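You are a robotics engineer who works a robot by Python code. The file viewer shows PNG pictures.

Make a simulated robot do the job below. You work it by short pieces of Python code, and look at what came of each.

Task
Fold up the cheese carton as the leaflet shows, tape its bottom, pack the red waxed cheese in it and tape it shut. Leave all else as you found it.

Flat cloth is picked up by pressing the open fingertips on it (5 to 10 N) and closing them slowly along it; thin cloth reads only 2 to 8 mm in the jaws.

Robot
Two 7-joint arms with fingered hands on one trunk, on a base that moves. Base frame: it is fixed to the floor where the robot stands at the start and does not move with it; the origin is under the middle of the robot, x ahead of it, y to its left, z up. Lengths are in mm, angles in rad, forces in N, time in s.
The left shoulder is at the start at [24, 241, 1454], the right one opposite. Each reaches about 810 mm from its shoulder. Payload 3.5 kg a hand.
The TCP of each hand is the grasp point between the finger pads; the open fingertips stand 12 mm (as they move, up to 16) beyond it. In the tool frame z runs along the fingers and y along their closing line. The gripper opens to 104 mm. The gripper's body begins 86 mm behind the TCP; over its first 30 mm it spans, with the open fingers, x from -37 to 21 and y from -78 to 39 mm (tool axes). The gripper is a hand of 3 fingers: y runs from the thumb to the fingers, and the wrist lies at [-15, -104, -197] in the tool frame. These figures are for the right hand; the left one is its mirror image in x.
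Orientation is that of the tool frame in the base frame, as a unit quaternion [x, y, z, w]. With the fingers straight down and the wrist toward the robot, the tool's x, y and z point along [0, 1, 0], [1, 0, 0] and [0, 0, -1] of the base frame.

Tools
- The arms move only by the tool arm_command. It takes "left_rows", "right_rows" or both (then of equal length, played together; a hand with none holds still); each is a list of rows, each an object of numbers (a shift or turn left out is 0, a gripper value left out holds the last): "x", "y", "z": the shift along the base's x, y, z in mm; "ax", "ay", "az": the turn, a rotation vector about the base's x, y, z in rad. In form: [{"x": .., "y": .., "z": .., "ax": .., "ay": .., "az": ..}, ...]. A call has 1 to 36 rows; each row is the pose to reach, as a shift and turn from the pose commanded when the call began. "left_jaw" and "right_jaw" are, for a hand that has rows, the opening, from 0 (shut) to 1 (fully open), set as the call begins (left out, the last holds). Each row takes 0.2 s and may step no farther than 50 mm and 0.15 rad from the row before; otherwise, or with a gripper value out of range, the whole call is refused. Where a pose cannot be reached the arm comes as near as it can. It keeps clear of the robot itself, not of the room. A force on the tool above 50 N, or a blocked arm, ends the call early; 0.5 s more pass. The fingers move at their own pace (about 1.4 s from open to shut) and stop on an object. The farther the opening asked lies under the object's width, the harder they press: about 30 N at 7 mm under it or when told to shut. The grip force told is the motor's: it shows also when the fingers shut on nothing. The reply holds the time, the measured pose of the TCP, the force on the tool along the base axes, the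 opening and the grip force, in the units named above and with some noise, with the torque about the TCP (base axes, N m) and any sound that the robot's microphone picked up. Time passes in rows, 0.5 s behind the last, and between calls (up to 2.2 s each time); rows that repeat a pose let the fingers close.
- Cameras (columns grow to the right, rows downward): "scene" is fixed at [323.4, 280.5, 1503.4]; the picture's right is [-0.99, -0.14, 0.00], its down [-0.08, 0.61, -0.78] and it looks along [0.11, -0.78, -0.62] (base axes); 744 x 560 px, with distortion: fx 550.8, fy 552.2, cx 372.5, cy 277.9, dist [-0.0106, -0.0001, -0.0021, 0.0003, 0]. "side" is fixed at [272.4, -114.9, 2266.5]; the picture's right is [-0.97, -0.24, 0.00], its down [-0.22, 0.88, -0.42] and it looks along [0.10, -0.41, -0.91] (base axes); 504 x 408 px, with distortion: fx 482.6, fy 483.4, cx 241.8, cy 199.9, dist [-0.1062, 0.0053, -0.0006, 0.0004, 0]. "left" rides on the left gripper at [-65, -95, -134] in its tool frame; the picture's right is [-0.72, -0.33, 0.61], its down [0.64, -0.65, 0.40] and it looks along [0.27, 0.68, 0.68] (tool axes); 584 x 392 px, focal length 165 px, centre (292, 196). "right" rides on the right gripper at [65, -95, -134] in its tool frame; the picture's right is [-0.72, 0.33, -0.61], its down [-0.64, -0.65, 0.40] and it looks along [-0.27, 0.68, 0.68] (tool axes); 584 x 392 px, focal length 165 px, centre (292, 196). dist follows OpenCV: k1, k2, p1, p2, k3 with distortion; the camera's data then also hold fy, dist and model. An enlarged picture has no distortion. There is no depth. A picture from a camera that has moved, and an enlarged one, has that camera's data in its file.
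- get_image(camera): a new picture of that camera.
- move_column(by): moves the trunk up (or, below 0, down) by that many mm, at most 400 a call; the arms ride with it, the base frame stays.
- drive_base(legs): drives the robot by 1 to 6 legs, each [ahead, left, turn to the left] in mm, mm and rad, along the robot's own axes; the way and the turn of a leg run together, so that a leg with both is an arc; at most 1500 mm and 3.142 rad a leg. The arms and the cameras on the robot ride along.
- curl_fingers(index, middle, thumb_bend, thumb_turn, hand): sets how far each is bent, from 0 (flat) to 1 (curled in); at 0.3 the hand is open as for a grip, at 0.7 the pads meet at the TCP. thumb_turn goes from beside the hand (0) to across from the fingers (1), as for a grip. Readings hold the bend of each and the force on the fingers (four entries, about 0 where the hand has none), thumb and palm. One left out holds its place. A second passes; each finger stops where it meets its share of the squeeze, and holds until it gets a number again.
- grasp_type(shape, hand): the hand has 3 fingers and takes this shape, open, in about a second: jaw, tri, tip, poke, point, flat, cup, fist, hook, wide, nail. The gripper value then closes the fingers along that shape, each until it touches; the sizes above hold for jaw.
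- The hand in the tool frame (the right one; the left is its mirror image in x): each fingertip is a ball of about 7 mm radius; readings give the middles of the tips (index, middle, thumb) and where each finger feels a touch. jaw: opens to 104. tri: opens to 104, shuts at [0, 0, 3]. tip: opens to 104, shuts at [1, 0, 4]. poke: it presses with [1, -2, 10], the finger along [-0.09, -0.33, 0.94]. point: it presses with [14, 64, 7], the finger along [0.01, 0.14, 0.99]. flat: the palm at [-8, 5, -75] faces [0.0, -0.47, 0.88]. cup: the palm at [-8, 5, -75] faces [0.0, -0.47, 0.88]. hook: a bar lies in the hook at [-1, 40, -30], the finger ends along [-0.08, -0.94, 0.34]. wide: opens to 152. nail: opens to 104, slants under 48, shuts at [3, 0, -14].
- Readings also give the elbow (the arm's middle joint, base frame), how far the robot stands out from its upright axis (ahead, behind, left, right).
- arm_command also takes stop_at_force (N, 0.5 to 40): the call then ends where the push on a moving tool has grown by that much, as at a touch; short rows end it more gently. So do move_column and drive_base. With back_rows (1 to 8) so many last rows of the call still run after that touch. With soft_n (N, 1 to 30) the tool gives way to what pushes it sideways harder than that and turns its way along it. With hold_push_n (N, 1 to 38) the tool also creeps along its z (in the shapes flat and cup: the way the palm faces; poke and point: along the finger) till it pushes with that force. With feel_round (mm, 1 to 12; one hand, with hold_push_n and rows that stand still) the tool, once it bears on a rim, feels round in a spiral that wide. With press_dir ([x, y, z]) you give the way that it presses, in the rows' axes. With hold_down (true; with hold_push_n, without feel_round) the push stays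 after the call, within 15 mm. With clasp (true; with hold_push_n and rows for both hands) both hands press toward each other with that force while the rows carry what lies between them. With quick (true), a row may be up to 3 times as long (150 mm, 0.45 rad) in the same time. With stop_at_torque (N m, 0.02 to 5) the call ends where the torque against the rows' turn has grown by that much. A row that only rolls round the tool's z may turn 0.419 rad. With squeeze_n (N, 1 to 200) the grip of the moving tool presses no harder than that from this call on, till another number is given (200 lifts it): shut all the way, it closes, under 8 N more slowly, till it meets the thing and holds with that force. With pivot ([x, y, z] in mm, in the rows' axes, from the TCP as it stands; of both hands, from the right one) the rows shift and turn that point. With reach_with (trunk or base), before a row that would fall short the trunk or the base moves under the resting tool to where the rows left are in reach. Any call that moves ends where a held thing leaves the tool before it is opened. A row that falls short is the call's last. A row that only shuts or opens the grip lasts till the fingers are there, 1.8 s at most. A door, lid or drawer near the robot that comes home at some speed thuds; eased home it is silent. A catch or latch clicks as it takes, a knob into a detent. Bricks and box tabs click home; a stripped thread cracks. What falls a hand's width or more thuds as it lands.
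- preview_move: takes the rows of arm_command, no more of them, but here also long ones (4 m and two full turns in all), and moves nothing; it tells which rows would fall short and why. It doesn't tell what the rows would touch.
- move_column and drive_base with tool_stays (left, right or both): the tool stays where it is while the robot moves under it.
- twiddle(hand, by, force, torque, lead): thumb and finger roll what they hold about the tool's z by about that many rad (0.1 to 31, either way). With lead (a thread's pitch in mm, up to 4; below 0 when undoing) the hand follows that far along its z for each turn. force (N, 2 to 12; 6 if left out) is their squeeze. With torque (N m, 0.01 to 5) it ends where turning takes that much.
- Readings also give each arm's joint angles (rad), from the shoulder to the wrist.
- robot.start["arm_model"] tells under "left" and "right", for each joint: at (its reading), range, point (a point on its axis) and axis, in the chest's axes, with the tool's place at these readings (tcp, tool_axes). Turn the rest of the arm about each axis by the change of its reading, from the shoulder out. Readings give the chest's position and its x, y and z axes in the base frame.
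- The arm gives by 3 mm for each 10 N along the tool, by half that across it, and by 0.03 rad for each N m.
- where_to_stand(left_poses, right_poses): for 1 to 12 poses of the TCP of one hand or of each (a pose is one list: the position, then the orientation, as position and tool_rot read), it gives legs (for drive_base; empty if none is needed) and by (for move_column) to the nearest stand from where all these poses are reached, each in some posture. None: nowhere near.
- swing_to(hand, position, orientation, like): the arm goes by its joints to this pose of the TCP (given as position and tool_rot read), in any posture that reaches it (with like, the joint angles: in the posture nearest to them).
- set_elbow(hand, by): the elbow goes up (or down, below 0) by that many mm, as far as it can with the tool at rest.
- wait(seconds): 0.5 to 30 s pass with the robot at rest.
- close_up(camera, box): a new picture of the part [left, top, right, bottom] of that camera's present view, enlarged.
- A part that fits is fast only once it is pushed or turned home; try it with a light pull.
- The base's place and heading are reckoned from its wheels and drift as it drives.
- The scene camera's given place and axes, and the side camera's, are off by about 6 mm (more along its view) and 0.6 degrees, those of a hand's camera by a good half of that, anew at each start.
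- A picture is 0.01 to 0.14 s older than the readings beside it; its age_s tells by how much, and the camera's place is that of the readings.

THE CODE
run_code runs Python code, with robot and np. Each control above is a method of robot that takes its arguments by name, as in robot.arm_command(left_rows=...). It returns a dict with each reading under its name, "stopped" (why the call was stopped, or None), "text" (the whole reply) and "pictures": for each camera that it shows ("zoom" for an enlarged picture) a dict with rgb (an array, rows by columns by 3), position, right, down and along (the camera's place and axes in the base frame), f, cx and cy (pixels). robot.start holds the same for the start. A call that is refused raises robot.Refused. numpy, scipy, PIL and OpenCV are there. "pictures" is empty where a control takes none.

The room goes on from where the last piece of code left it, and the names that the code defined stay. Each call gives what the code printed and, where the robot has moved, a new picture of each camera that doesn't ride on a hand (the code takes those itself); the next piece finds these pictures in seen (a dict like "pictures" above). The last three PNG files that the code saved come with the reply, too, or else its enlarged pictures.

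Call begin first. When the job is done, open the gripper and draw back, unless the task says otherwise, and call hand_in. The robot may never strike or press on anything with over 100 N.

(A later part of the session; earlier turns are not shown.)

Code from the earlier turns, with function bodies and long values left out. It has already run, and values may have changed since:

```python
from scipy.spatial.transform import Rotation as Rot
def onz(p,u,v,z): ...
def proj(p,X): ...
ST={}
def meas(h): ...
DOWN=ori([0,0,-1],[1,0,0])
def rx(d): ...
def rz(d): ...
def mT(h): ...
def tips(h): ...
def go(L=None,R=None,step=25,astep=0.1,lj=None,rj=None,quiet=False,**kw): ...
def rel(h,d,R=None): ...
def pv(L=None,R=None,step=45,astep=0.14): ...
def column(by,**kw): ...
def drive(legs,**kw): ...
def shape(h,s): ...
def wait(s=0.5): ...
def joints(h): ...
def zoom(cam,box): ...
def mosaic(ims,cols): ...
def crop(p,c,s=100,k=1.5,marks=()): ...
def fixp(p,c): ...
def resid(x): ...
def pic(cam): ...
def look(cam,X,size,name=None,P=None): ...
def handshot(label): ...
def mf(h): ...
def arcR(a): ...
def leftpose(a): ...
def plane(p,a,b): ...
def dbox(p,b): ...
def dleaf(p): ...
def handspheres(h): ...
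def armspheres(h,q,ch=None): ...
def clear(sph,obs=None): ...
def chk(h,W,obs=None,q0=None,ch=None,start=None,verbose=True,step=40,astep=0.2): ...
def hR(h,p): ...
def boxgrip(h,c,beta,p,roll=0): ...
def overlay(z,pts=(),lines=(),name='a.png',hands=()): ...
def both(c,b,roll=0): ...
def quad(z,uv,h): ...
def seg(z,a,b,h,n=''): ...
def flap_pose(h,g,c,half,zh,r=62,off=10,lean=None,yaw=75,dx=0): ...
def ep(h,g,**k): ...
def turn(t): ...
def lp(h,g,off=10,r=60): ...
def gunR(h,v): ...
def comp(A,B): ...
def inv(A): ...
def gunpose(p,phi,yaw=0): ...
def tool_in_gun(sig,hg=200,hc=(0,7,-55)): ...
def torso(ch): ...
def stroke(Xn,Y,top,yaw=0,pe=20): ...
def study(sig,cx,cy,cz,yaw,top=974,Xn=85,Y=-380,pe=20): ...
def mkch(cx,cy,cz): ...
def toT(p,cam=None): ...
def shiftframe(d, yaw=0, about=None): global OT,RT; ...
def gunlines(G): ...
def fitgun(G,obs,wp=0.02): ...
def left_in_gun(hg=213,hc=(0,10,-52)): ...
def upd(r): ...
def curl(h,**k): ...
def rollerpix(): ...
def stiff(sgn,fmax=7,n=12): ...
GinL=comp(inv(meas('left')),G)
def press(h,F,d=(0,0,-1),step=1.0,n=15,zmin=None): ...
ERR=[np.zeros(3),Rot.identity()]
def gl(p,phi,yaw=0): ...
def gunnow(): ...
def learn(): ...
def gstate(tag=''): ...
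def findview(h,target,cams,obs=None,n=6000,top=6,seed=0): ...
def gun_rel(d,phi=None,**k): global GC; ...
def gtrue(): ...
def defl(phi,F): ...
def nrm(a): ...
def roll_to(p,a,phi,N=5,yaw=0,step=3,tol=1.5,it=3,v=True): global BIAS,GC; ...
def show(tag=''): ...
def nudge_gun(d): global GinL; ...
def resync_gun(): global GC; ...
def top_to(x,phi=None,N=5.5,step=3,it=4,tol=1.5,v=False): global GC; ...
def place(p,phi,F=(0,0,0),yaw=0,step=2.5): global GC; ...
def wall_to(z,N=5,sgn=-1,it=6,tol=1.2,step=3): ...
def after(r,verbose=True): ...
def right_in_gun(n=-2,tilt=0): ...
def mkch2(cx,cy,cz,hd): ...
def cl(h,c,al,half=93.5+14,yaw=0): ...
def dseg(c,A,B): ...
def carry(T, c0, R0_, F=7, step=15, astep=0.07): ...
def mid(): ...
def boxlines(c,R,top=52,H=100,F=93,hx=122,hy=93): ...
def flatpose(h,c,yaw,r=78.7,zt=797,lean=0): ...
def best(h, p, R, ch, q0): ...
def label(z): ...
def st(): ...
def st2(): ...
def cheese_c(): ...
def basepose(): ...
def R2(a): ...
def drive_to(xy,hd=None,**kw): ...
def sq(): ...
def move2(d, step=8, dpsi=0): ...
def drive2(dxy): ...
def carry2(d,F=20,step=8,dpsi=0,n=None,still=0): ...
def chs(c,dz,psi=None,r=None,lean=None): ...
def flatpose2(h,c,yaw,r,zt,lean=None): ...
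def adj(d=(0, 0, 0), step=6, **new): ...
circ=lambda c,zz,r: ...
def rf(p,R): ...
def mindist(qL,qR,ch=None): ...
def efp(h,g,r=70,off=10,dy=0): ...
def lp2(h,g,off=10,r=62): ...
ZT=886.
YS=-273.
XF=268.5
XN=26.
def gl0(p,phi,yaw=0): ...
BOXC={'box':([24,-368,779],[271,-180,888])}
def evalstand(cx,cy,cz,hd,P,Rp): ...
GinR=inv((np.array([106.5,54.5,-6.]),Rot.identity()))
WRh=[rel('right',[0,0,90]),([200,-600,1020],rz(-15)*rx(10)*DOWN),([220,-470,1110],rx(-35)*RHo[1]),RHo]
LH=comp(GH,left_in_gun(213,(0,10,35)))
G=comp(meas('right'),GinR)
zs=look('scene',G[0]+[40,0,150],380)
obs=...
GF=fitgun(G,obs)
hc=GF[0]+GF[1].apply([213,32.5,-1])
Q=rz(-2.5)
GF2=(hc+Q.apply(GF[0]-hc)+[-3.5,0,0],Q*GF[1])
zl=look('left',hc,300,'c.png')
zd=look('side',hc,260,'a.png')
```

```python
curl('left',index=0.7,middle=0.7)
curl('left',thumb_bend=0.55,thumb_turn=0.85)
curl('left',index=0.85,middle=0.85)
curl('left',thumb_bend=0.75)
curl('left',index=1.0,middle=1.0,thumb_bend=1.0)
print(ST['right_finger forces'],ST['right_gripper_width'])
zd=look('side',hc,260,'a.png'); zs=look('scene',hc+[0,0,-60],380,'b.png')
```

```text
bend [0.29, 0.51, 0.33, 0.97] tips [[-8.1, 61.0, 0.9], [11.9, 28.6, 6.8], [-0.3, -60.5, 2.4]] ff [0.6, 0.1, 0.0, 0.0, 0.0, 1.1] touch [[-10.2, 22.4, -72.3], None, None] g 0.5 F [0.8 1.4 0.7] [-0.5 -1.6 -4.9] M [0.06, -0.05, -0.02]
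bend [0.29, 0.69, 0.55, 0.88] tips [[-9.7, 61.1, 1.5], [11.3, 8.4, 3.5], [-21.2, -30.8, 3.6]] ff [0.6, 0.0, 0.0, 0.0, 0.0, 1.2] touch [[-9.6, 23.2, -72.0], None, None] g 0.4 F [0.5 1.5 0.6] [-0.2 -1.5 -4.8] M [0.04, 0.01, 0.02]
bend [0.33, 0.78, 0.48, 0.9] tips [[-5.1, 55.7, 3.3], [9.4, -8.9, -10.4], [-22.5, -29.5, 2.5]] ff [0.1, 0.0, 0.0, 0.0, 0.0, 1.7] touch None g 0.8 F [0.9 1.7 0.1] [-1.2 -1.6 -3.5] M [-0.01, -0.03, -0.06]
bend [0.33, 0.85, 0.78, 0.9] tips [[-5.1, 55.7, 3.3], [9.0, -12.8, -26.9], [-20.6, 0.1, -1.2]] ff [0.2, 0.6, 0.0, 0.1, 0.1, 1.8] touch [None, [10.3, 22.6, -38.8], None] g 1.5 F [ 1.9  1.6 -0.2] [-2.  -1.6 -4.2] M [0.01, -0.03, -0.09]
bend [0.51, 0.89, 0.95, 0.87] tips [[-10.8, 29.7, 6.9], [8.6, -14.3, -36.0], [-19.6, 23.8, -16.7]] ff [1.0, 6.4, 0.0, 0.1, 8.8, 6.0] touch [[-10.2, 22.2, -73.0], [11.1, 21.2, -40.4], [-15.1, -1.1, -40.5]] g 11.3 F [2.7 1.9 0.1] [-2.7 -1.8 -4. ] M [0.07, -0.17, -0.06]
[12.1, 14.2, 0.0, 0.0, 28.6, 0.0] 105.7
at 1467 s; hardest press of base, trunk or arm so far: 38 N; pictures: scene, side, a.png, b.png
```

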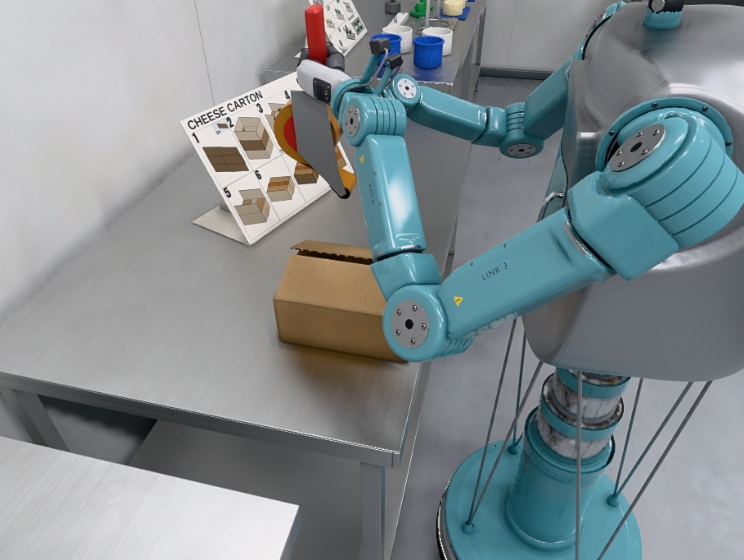

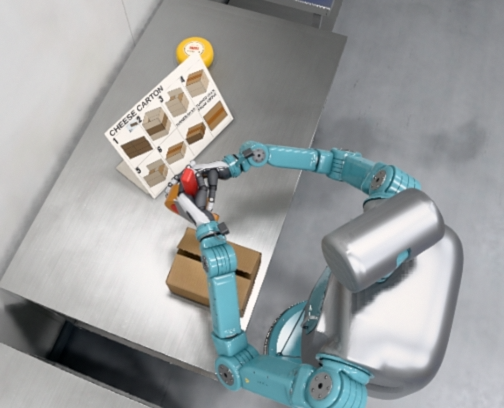

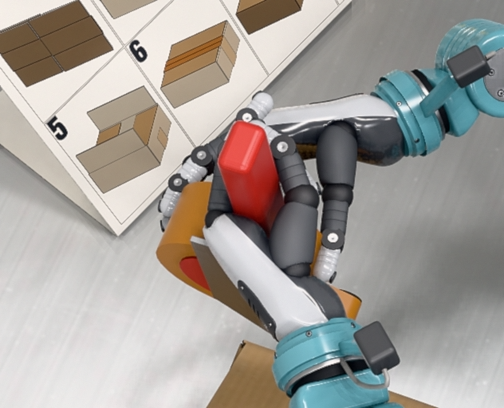

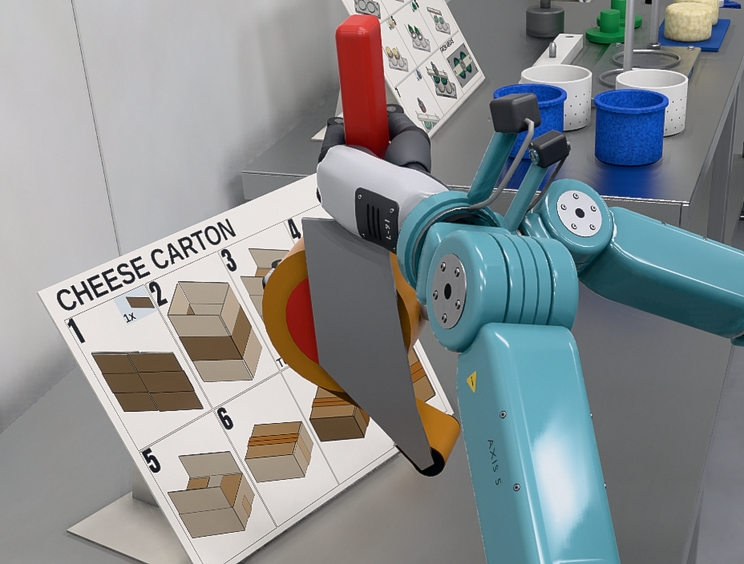

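```python
go(L=[rel('left',[0,1.5,0])],squeeze_n=200,quiet=True)
for i in range(4):
    curl('left',index=1.0,middle=1.0,thumb_bend=1.0,thumb_turn=0.72)
print(ST['right_finger forces'],ST['right_gripper_width'])
zd=look('side',hc,260,'a.png'); zr=look('right',hc,220,'b.png')
```

```text
bend [0.6, 0.91, 0.95, 0.91] tips [[-6.9, 19.3, 4.6], [10.1, -15.1, -39.3], [-21.9, 26.7, -21.6]] ff [2.3, 14.1, 0.0, 0.0, 20.6, 12.4] touch [[-10.0, 21.9, -73.6], [9.6, 21.1, -39.9], [-15.1, -0.7, -41.1]] g 25.0 F [3.  0.9 0.2] [-3.1 -1.1 -3.5] M [0.0, -0.23, -0.02]
bend [0.65, 0.93, 0.95, 0.92] tips [[-5.8, 13.1, 3.6], [10.4, -13.2, -45.0], [-19.5, 25.1, -20.5]] ff [2.9, 15.3, 0.0, 0.1, 20.5, 11.9] touch [[-9.5, 22.0, -74.1], [9.8, 21.2, -39.6], [-14.0, -1.3, -41.0]] g 25.5 F [2.9 0.6 0. ] [-2.5 -0.5 -3.6] M [-0.02, -0.19, 0.0]
bend [0.7, 0.94, 0.94, 0.93] tips [[-5.9, 7.8, 2.4], [10.1, -11.2, -47.9], [-19.2, 25.0, -20.7]] ff [3.7, 17.7, 0.0, 0.0, 19.9, 12.2] touch [[-10.0, 20.8, -66.1], [10.5, 21.3, -39.4], [-12.3, -2.3, -40.6]] g 26.5 F [2.9 0.1 0.2] [-3.1 -0.1 -4.5] M [-0.0, -0.14, 0.03]
bend [0.72, 0.96, 0.94, 0.93] tips [[-5.3, 4.9, 0.8], [10.3, -9.5, -50.9], [-19.3, 25.9, -22.3]] ff [5.2, 27.4, 0.1, 0.0, 19.3, 14.5] touch [[-10.5, 21.6, -62.9], [10.4, 20.7, -40.8], [-12.8, -2.8, -40.5]] g 33.1 F [3.1 0.2 0.2] [-2.8 -0.1 -4.7] M [-0.06, -0.12, 0.06]
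[11.6, 14.4, 0.0, 0.0, 27.9, 0.1] 105.9
at 1473 s; hardest press of base, trunk or arm so far: 38 N; pictures: scene, side, a.png, b.png
```

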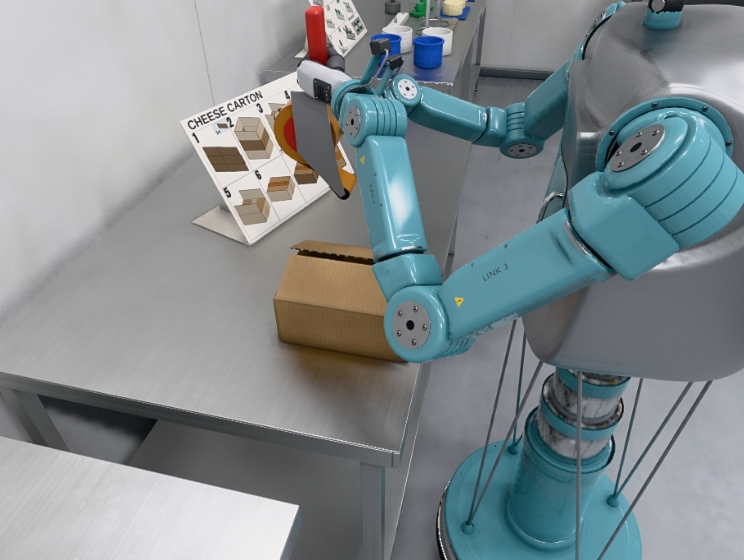

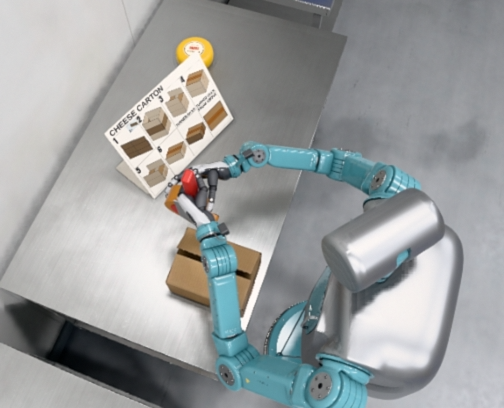

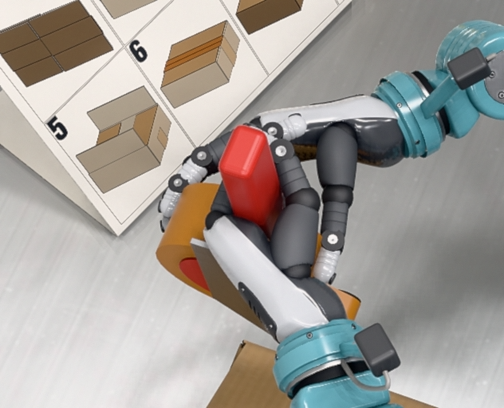

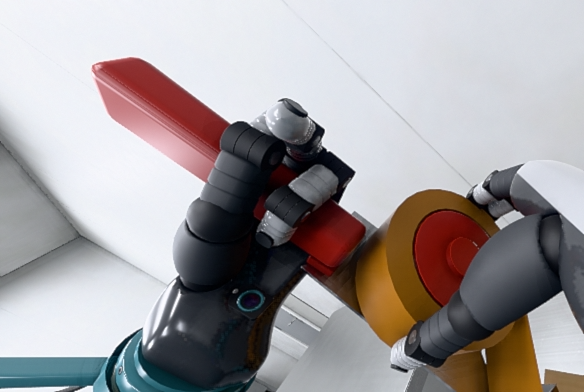

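```python
for i in range(5):
    curl('left',index=1.0,middle=1.0,thumb_bend=1.0,thumb_turn=0.72)
zr=look('right',hc,220,'b.png')
```

```text
bend [0.74, 0.97, 0.94, 0.93] tips [[-6.1, -1.1, -2.5], [9.8, -7.9, -52.1], [-20.2, 25.7, -21.7]] ff [10.7, 39.9, 0.0, 0.0, 20.6, 18.1] touch [[-9.6, 20.8, -53.2], [10.7, 21.4, -41.0], [-12.1, -2.4, -40.8]] g 44.5 F [3.1 0.5 0. ] [-2.8 -0.5 -4.2] M [-0.03, -0.1, 0.11]
bend [0.76, 0.98, 0.94, 0.94] tips [[-4.0, -4.1, -6.5], [9.2, -6.7, -53.9], [-17.6, 26.3, -22.7]] ff [12.6, 62.1, 0.0, 0.1, 25.6, 22.7] touch [[-6.2, 20.3, -51.9], [8.8, 20.6, -40.8], [-12.3, -2.2, -40.8]] g 61.7 F [ 4.1 -0.5  0.9] [-4.2  0.7 -4.9] M [-0.14, -0.17, 0.17]
bend [0.78, 0.98, 0.94, 0.94] tips [[-5.2, -6.6, -11.7], [8.5, -7.8, -54.2], [-18.7, 25.7, -23.3]] ff [9.5, 70.4, 0.1, 0.0, 26.0, 24.7] touch [[-9.7, 20.9, -56.2], [10.5, 19.9, -41.2], [-12.3, -1.0, -40.2]] g 65.5 F [ 4.4 -0.4  0.2] [-4.7  0.2 -4.3] M [-0.13, -0.22, 0.16]
bend [0.8, 0.98, 0.94, 0.95] tips [[-4.4, -8.0, -15.0], [8.5, -7.8, -54.2], [-20.6, 25.7, -23.3]] ff [8.6, 69.9, 0.0, 0.1, 28.2, 25.3] touch [[-9.6, 20.3, -57.7], [11.1, 21.5, -40.6], [-12.5, -1.1, -39.5]] g 66.2 F [ 3.9 -0.1  0. ] [-3.6  0.6 -4. ] M [-0.1, -0.19, 0.1]
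bend [0.81, 0.98, 0.95, 0.85] tips [[-4.9, -10.1, -18.3], [9.0, -7.2, -53.8], [-20.1, 26.9, -22.6]] ff [12.0, 70.0, 0.0, 0.0, 25.6, 27.4] touch [[-10.4, 20.7, -56.1], [10.3, 19.9, -40.5], [-16.1, -0.4, -41.0]] g 67.0 F [5.5 0.1 0.1] [-5.8  0.  -3.8] M [-0.1, -0.47, 0.08]
at 1481 s; hardest press of base, trunk or arm so far: 38 N; pictures: scene, side, b.png
```

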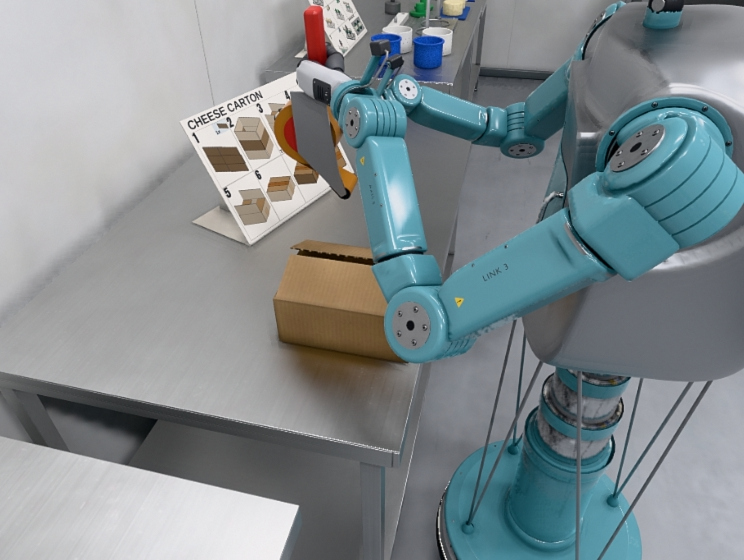

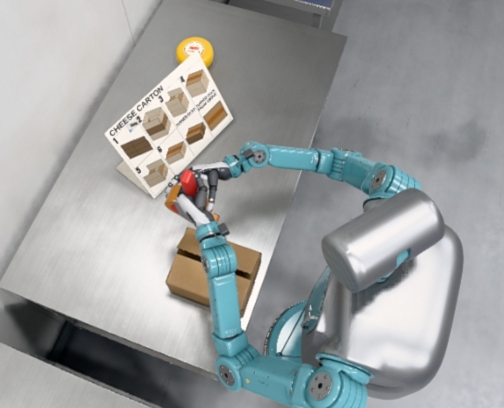

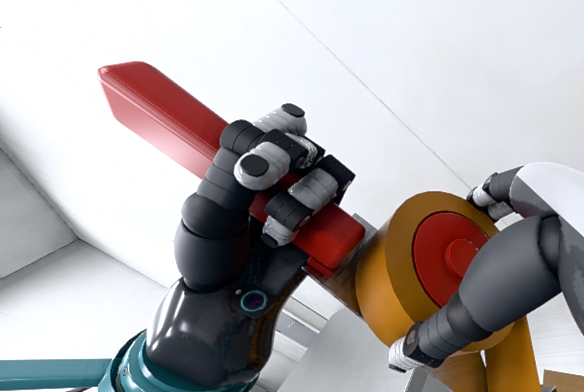

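```python
curl('left',middle=0.965)
go(R=[rel('right',[0,0,0])]*3,rj=0.72,quiet=True); wait(.5); print(ST['right_gripper_width'],ST['right_finger forces'],mf('left'),mf('right'),mT('left'))
go(R=[rel('right',[0,0,0])]*4,rj=0.85,quiet=True); wait(1); print(ST['right_gripper_width'],ST['right_finger forces'],mf('left'),mf('right'),mT('left'),ST['left_finger forces'])
go(R=[rel('right',[0,0,0])]*2,rj=1.0,quiet=True)
go(R=[rel('right',[0,-60,0]),rel('right',[-20,-130,-10])],step=12,quiet=True)
wait(.5); print(mf('left'),mT('left'),ST['left_finger forces'],ST['left_touch'])
G=comp(meas('left'),GinL)
zs=look('scene',G[0]+[40,0,150],400); overlay(zs,lines=gunlines(G),name='a.png')
zd=look('side',G[0]+[40,0,150],330); overlay(zd,lines=gunlines(G),name='b.png')
zr=look('right',G[0]+[40,0,130],420); overlay(zr,lines=gunlines(G),name='c.png')
```

```text
bend [0.82, 0.97, 0.96, 0.83] tips [[-5.3, -10.5, -19.4], [9.2, -7.8, -51.7], [-24.6, 27.3, -24.2]] ff [19.2, 35.5, 0.0, 0.0, 27.7, 30.2] touch [[-9.7, 21.2, -53.8], [11.1, 19.8, -41.1], [-18.9, -1.1, -41.9]] g 56.0 F [ 5.2  1.9 -0.2] [-5.1 -1.8 -2. ] M [0.04, -0.54, 0.15]
114.9 [12.1, 11.1, 0.1, 0.0, 29.8, 0.1] [ 6.9  1.4 -0. ] [-6.5 -1.3  0.4] [-0.1 -0.4 -0.2]
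130.8 [0.0, 0.0, 0.1, 0.1, 0.0, 0.0] [-0.1 -0.   0.1] [-0.1 -0.1  0.2] [-0.2  0.1  0. ] [22.4, 38.7, 0.0, 0.0, 25.6, 31.9]
[-0.4  0.1  0. ] [-0.2  0.1  0. ] [22.3, 38.7, 0.0, 0.1, 25.6, 31.9] [[-10.2, 20.9, -60.7], [9.3, -3.8, -41.3], [-19.6, -1.5, -43.1]]
at 1493 s; hardest press of base, trunk or arm so far: 38 N; pictures: scene, side, a.png, b.png, c.png
```

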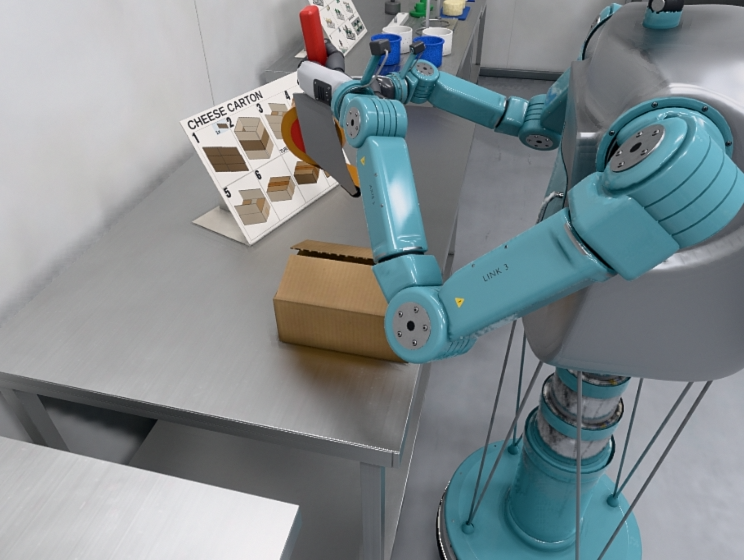

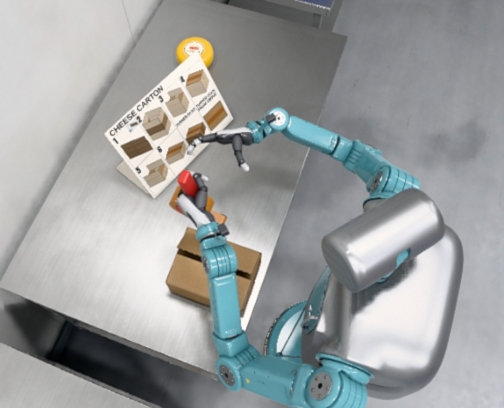

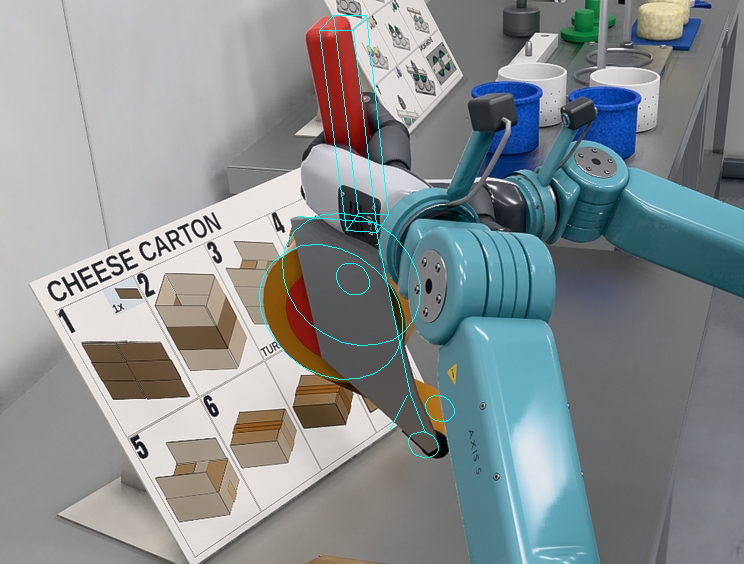

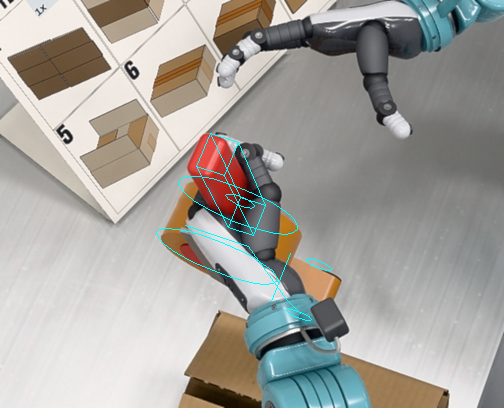

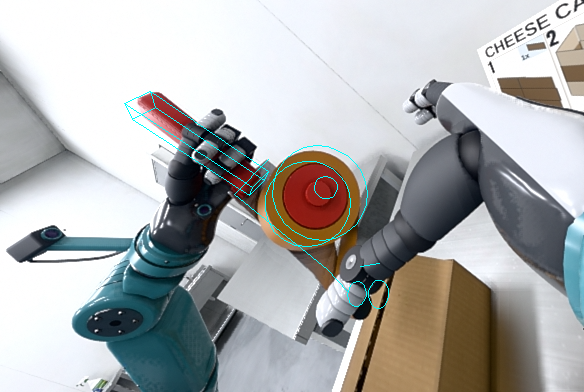

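```python
obs=[(zs,'plate2',(291,218)),(zs,'hend',(327,27)),(zd,'hend',(204,151)),(zr,'hend',(147,101)),(zr,'hub',(319,194)),(zs,'roller2',(436,446)),(zd,'roller',(327,270))]
GF=fitgun(G,obs,wp=0.05)
GinL_old=GinL; GinL=comp(inv(meas('left')),GF); print(GinL[0],GinL[1].as_matrix().round(3).tolist())
ERR[0]=np.zeros(3); ERR[1]=Rot.identity()
W=[gl((300,-273,990),90)]
chk('left',W,obs=BOXC); go(L=W,step=12,astep=0.05)
wait(.5); print(mf('left'),mT('left').round(2).tolist())
G=gunnow()
zs=look('scene',G[0]+[40,0,100],330); overlay(zs,lines=gunlines(G),name='a.png')
zd=look('side',G[0]+[40,0,100],300); overlay(zd,lines=gunlines(G),name='b.png')
zr=look('right',G[0]+[40,0,100],380); overlay(zr,lines=gunlines(G),name='c.png')
```

```text
fit shift [-11.7   6.5   5.4] rot [ 0.3  3.8 -1.2] res [ 2.4  0.7  0.7 -4.5  0.4  2.5  1.8  0.8  2.8 -2.8 -0.5 -1.3  1.3  2.5]
[202.7 -41.1 -57.6] [[-0.996, 0.079, 0.028], [0.081, 0.995, 0.057], [-0.023, 0.059, -0.998]]
l [ 328.1 -333.8 1194. ] err 0.0 marg 0.73 j2 [(153, 'elbow', 'nb'), (199, 'fore', 'box')] elb [  25.   56. 1116.]
L p [ 327.8 -334.3 1194. ] err [-0.3 -0.5  0. ] rot [-0.6 -0.  -0.1] F [ 0.3  0.1 -0.4] M [-0.25, 0.12, -0.01] w 30.1 g 59.8 ff [22.9, 39.3, 0.0, 0.0, 25.7, 31.3]
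[-0.2  0.2 -0. ] [-0.29, 0.11, 0.0]
at 1497 s; hardest press of base, trunk or arm so far: 38 N; pictures: scene, side, a.png, b.png, c.png
```

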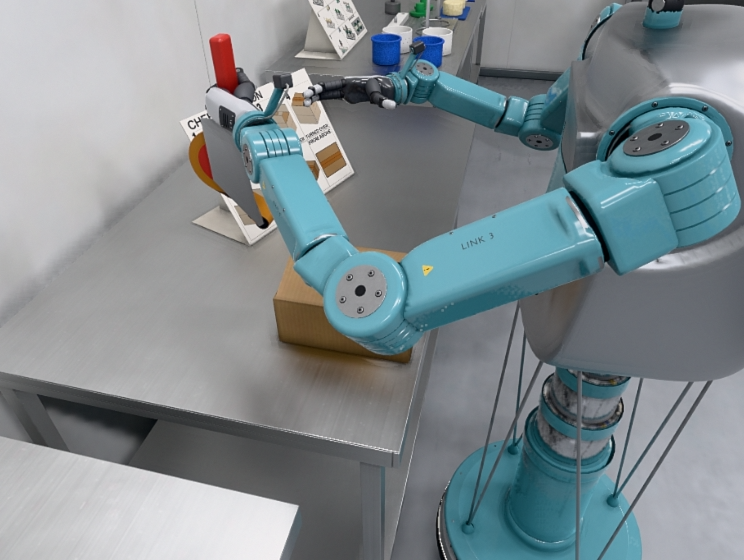

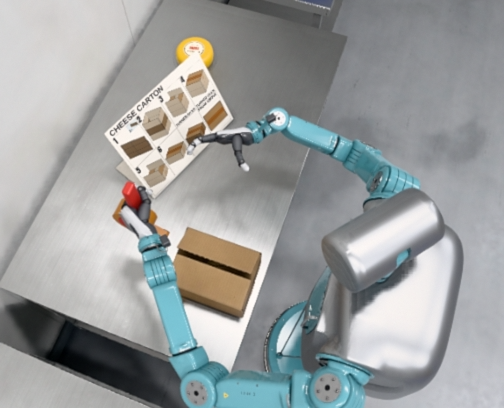

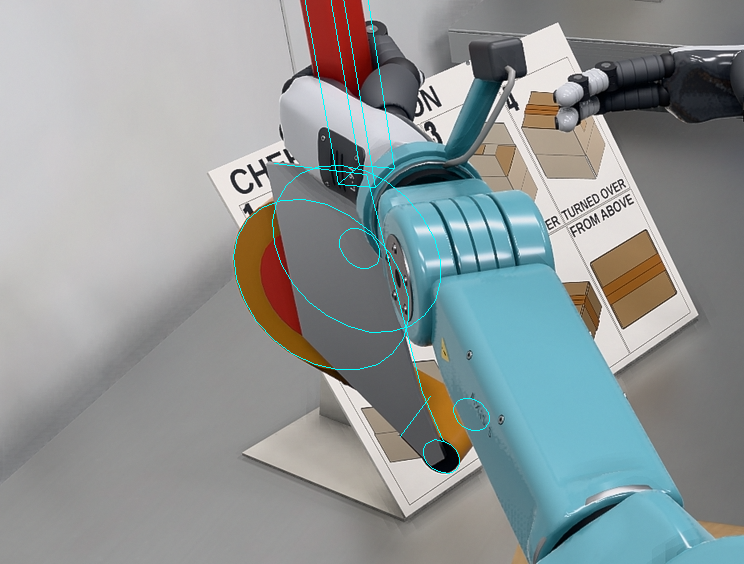

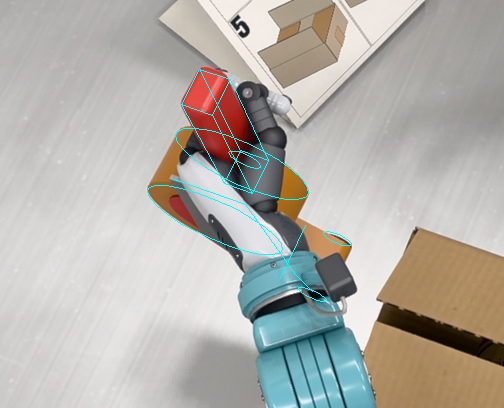

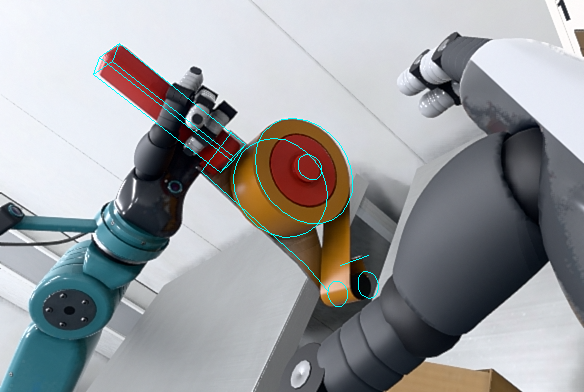

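```python
obs=[(zs,'plate2',(269,164)),(zs,'roller2',(441,457)),(zd,'hend',(202,92)),(zd,'roller',(338,242)),(zr,'hend',(110,62)),(zr,'hub',(307,167)),(zr,'roller',(362,284))]
GF=fitgun(G,obs,wp=0.25); GinL=comp(inv(meas('left')),GF)
FG=np.zeros(3)
shape('right','jaw')
go(R=[([150,-470,1060],rx(25)*rz(50)*DOWN),([110,-340,1010],rz(90)*DOWN)],rj=0.55,step=22,astep=0.09)
b,th=basepose(); d=R2(-th)@(np.array([-270,-256])-b)
r=drive([[float(d[0]),float(d[1]),0],[0,0,float(-0.21-th)]],tool_stays='both'); print(r['stopped'],basepose())
r=column(-45,tool_stays='both'); print(r['stopped'])
wait(.5); print(mf('left'),mT('left').round(2).tolist(),ST['left_finger forces']); joints('left'); joints('right')
G=gunnow(); print(G[0])
zs=look('scene',[230,-273,980],420); overlay(zs,lines=gunlines(G),hands=['right'],name='a.png')
zd=look('side',[230,-273,980],420); overlay(zd,lines=gunlines(G),hands=['right'],name='b.png')
```

```text
fit shift [-1.2  3.4  1.5] rot [ 0.1  0.7 -0. ] res [ 0.2  0.2 -0.1  0.4 -1.3  0.9 -0.8  0.3 -2.8 -2.8  1.   0.8  2.4  1.6]
R p [ 110.3 -339.5 1009.7] err [ 0.3  0.5 -0.3] rot [0.2 0.  0.1] F [ 0.4 -1.   0.3] M [0.01, -0.01, 0.01] w 56.3 g 0.0 ff [0.1, 0.0, 0.0, 0.1, 0.1, 0.0]
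chest [-235.3 -262.4 1252.8] [31.4, -429.5, -0.266]
None (array([-269.2, -256.8]), np.float64(-0.21008355562744385))
chest [-222.8 -265.2 1208.1]
None
[-0.4  0.1 -0.2] [-0.24, 0.17, -0.01] [22.8, 40.0, 0.0, 0.0, 25.8, 31.1]
left [0.9, 0.5, -0.58, 1.9, 0.64, -0.6, 1.77] margin [2.05, 0.9, 1.98, 0.62, 2.22, 1.41, 1.24] elbow [  76.7   51.4 1025.8]
right [1.09, 0.31, -0.82, 1.9, 1.43, -1.63, -0.46] margin [1.88, 0.71, 1.75, 0.62, 1.43, 0.38, 2.54] elbow [ -21.  -624.2 1054.1]
[ 298.7 -273.6  991.6]
at 1508 s; hardest press of base, trunk or arm so far: 38 N; pictures: scene, side, a.png, b.png
```

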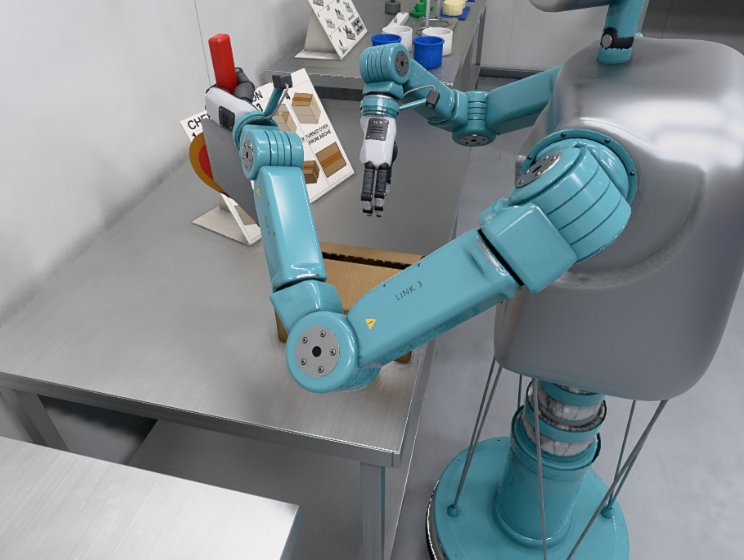

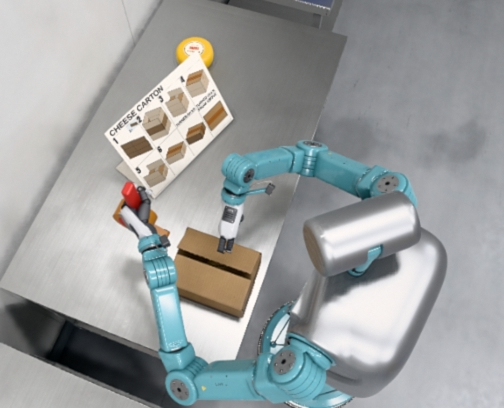

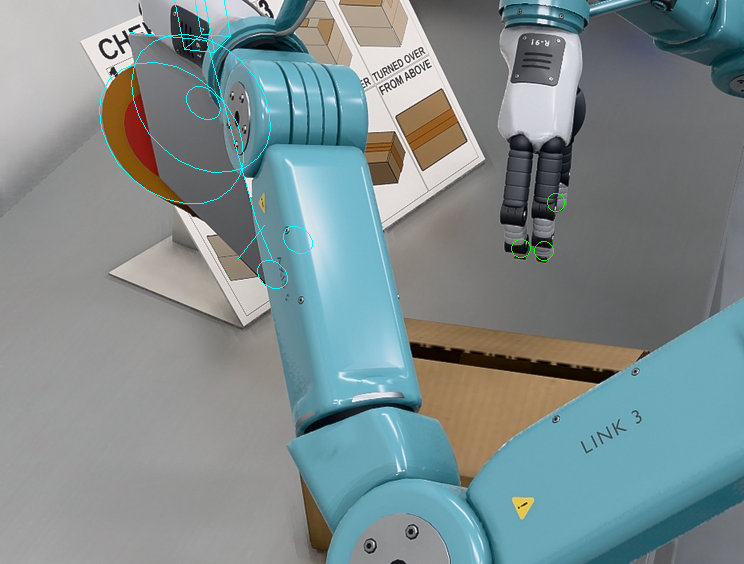

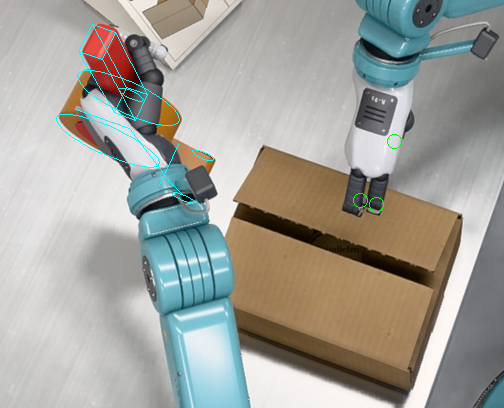

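```python
RA=(np.array([XN+72,YS,ZT+10.]),rz(90)*DOWN)
go(R=[(RA[0]+[0,0,45],RA[1])],step=15,quiet=True)
go(R=[(RA[0]+[0,0,3],RA[1])],step=4,quiet=True); wait(.5); print(mf('right'))
press('right',14)
W=[gl((XF+50,YS,ZT+60),112),gl((XF+45,YS,ZT+5),135),gl((XF+32,YS,ZT-50),135)]
chk('left',W,obs=BOXC); t=pv(L=W+[gl((XF-10,YS,ZT-55),135)])
go(L=W[:2],step=12,astep=0.05); GC=(np.array([XF+45,YS,ZT+5]),135,0)
pt,F=show(); print(mT('left').round(2).tolist())
G=gunnow()
zs=look('scene',[300,-273,890],330); overlay(zs,lines=gunlines(G),pts=[pt],name='a.png')
zd=look('side',[270,-273,890],330); overlay(zd,lines=gunlines(G),pts=[pt],name='b.png')
zr=look('right',[290,-273,890],260); overlay(zr,lines=gunlines(G),pts=[pt],name='c.png')
```

```text
[-0.3  0.1  6.7]
press right [  96.5 -270.7  895.7] [-0.1  0.6 16. ] [[90.4, -236.0, 891.6], [106.8, -235.3, 892.2], [96.4, -307.0, 893.3]] [0.1, 5.1, 0.0, 0.0, 10.7, 0.1]
l [ 419.4 -336.6 1124.1] err 0.0 marg 0.83 j2 [(107, 'elbow', 'nb'), (166, 'upper', 'nb')] elb [ 103.   25. 1057.]
l [ 476.  -336.6 1015.6] err 0.0 marg 0.62 j2 [(144, 'elbow', 'nb'), (183, 'fore', 'box')] elb [ 121.  -42. 1080.]
l [ 463.  -336.6  960.6] err 0.0 marg 0.60 j2 [(110, 'fore', 'box'), (110, 'wrist', 'box')] elb [ 108.  -45. 1055.]
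PV 9 every row is in reach
left fingertips at the last pose, as now bent (base frame): [[710.0, -528.0, 968.0], [704.0, -494.0, 959.0], [754.0, -524.0, 960.0]]
L p [ 475.1 -335.3 1014.9] err [-0.9  1.4 -0.7] rot [-0.3 -0.4 -0.2] F [ 0.3 -1.2 -0.3] M [-0.24, -0.13, 0.01] w 30.2 g 59.7 ff [22.8, 39.4, 0.1, 0.1, 27.3, 30.1]
 cmd [ 313.5 -273.   891. ] true [ 318.  -272.   883.3] phi 135 F [0.3 0.4 0. ] R [-0.3  0.  15.7]
[-0.27, -0.11, 0.04]
at 1525 s; hardest press of base, trunk or arm so far: 38 N; pictures: scene, side, a.png, b.png, c.png
```

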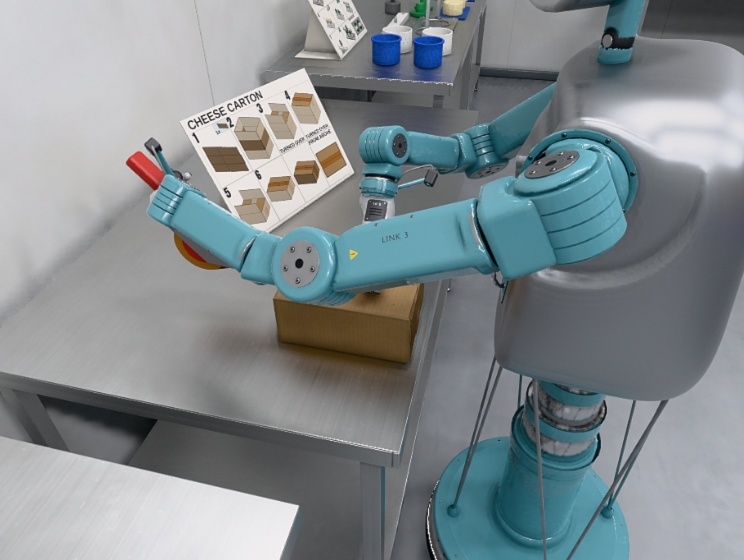

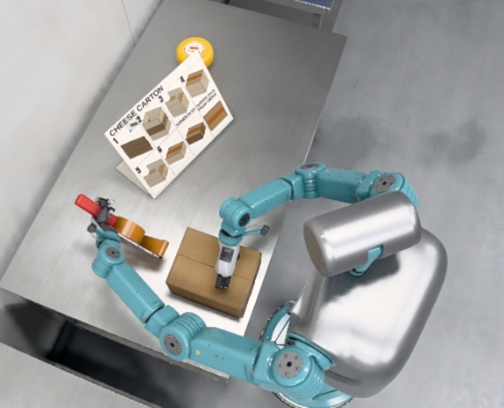

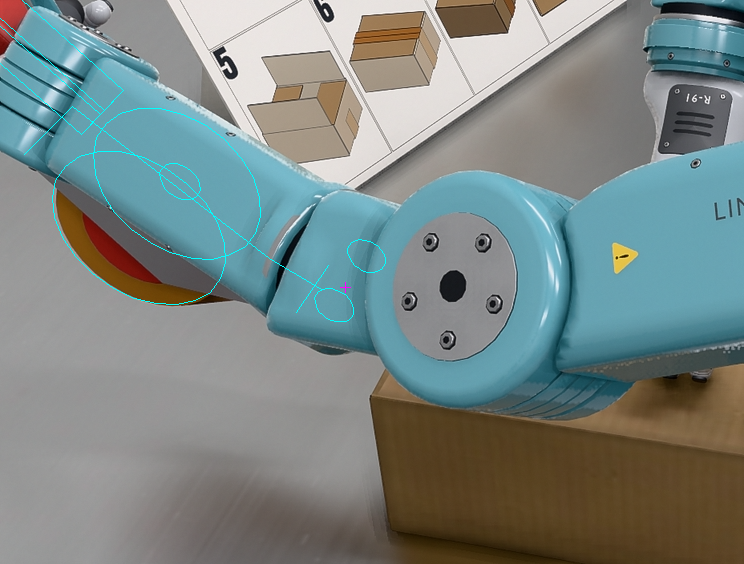

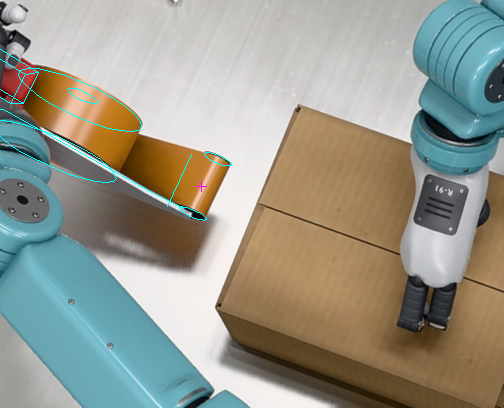

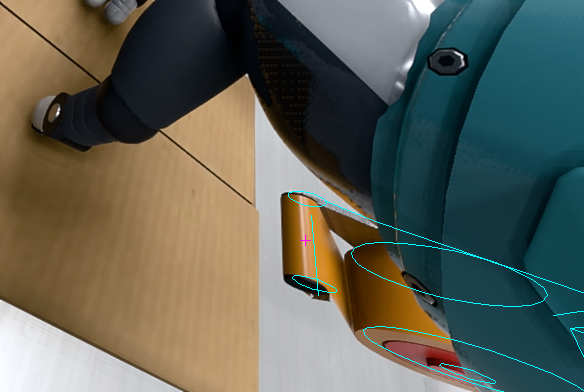

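```python
learn()
GC=(np.array([XF+45,YS,ZT+5]),135,0)
gun_rel([-17,0,-60],step=6); wait(.5); print(gunnow()[0],mf('left'))
LOG=[]
for i in range(16):
    gun_rel([-(4 if i<3 else 2),0,0],step=2); wait(.5); F=mf('left'); LOG.append((GC[0].copy(),gunnow()[0],F,mT('left')))
    print(GC[0],gunnow()[0],F,mT('left').round(2).tolist(),mf('right'))
    if F[0]>4.3: break
G=gunnow()
zs=look('scene',[300,-273,850],260); overlay(zs,lines=gunlines(G),name='a.png')
zd=look('side',[270,-273,860],260); overlay(zd,lines=gunlines(G),name='b.png')
```

```text
ERR [-0.9  1.3 -0.3] [-0.3 -0.4 -0.2]
[ 296.9 -272.9  829.4] [ 0.6  0.2 -0.2]
[ 292.5 -273.   831. ] [ 293.7 -272.6  830.1] [ 0.2 -0.2  0. ] [-0.25, -0.18, 0.02] [ 0.4  0.6 15.7]
[ 288.5 -273.   831. ] [ 288.9 -271.   830.9] [0.  0.2 0. ] [-0.21, -0.16, -0.01] [-0.4  0.4 15.4]
[ 284.5 -273.   831. ] [ 284.2 -272.5  831.8] [0.1 0.1 0.1] [-0.24, -0.16, 0.0] [-0.8 -0.1 15. ]
[ 282.5 -273.   831. ] [ 283.2 -273.   830.7] [-0.3 -0.5 -0.2] [-0.27, -0.14, 0.0] [-0.4 -0.7 15.3]
[ 280.5 -273.   831. ] [ 281.6 -271.8  830.8] [-0.1 -0.3 -0.3] [-0.23, -0.17, -0.02] [-0.4  0.1 15. ]
[ 278.5 -273.   831. ] [ 280.1 -272.6  829.9] [ 1.7  0.2 -0.1] [-0.24, -0.32, -0.09] [-0.8  0.5 15.1]
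[ 276.5 -273.   831. ] [ 278.6 -273.2  830.2] [ 2.2 -0.2  0.1] [-0.29, -0.42, -0.1] [-0.9  0.3 15.1]
[ 274.5 -273.   831. ] [ 278.9 -272.1  830.3] [ 2.8  0.2 -0.1] [-0.22, -0.47, -0.18] [-0.7  0.3 15.3]
[ 272.5 -273.   831. ] [ 275.9 -272.3  830.1] [3.7 0.3 0.3] [-0.25, -0.55, -0.16] [-1.1  0.1 15.4]
  !! heard: rip
[ 270.5 -273.   831. ] [ 274.3 -271.8  830.2] [ 4.4 -0.2 -0.2] [-0.22, -0.65, -0.24] [-1.   0.4 15.6]
at 1540 s; hardest press of base, trunk or arm so far: 38 N; pictures: scene, side, a.png, b.png
```

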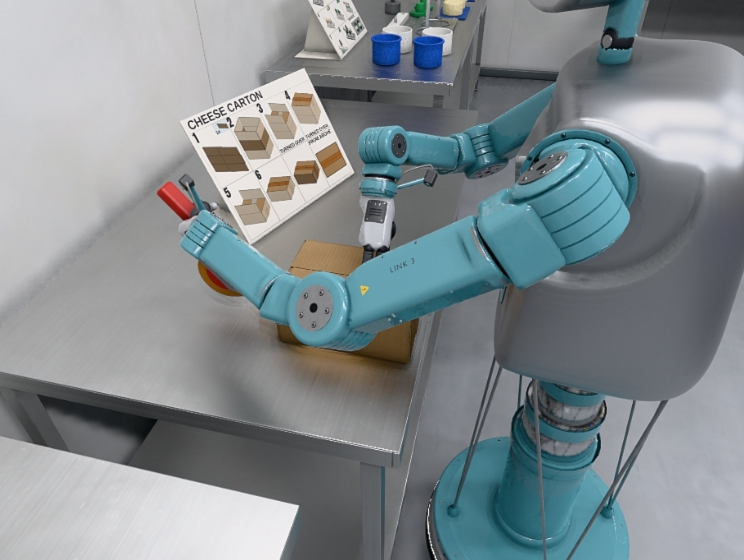

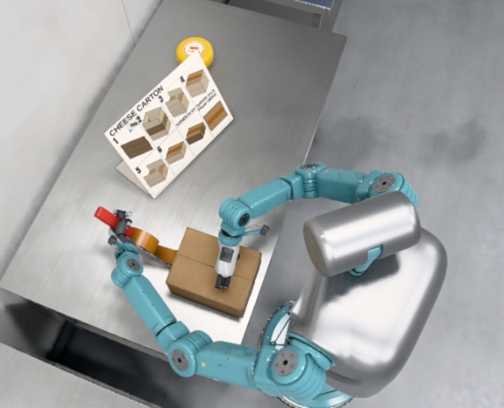

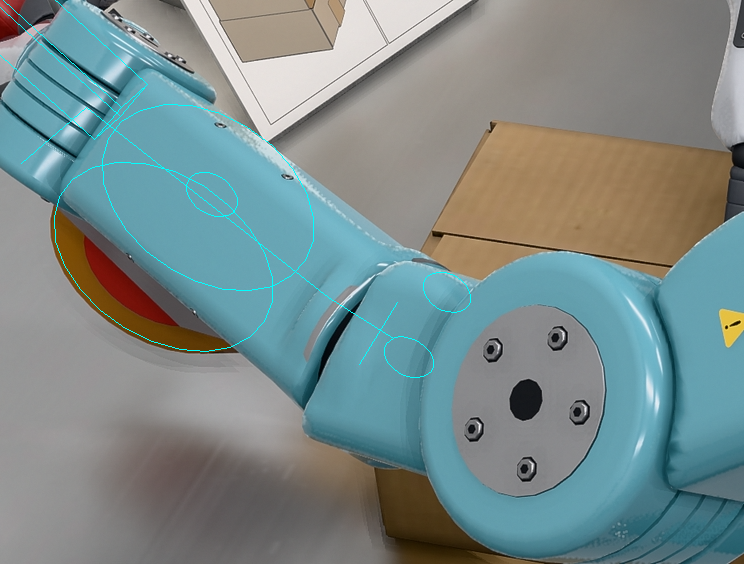

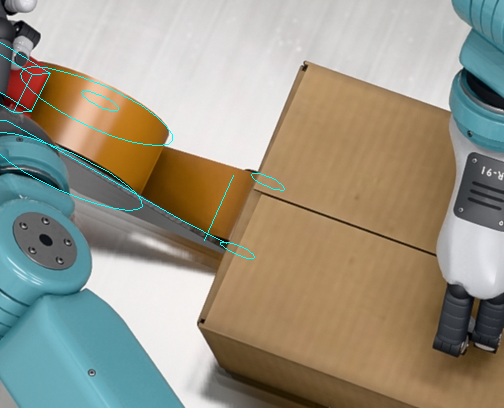

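```python
print([onz(zd,*uv,ZT-2).round(1) for uv in [(304,62),(198,325),(256,191)]], onz(zs,492,121,ZT-2))
def up_wall(dz,N=4.8,c=2.3):
    gun_rel([0,0,dz],step=2.5); wait(.5); F=mf('left')
    if abs(F[0]-N)>0.8:
        gun_rel([np.clip((F[0]-N)*c*0.7,-2,2),0,0],step=1.5); wait(.5); F=mf('left')
    print(GC[0],gunnow()[0],F,mT('left').round(2).tolist(),mf('right')); return F
for i in range(3): up_wall(12)
G=gunnow()
zs=look('scene',[300,-273,870],260); overlay(zs,lines=gunlines(G),name='a.png')
zd=look('side',[270,-273,870],220); overlay(zd,lines=gunlines(G),name='b.png')
zr=look('right',[280,-273,880],200); overlay(zr,lines=gunlines(G),name='c.png')
```

```text
[array([ 270.9, -365.8,  884. ]), array([ 265.5, -181.7,  884. ]), array([ 265.8, -274. ,  884. ])] [ 270.3 -365.1  884. ]
  !! heard: rip
[ 268.5 -273.   843. ] [ 273.8 -271.9  841. ] [4.4 0.4 0.4] [-0.23, -0.72, -0.22] [-0.8  0.1 15.1]
  !! heard: snap, rip
[ 266.6 -273.   855. ] [ 271.1 -272.3  853.4] [ 5.  -0.  -0.1] [-0.21, -0.73, -0.21] [-0.9  0.1 15.2]
  !! heard: rip
[ 264.6 -273.   867. ] [ 269.2 -272.2  865. ] [5.1 0.6 0.2] [-0.2, -0.82, -0.25] [-0.9  0.3 15.3]
at 1549 s; hardest press of base, trunk or arm so far: 38 N; pictures: scene, side, a.png, b.png, c.png
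```

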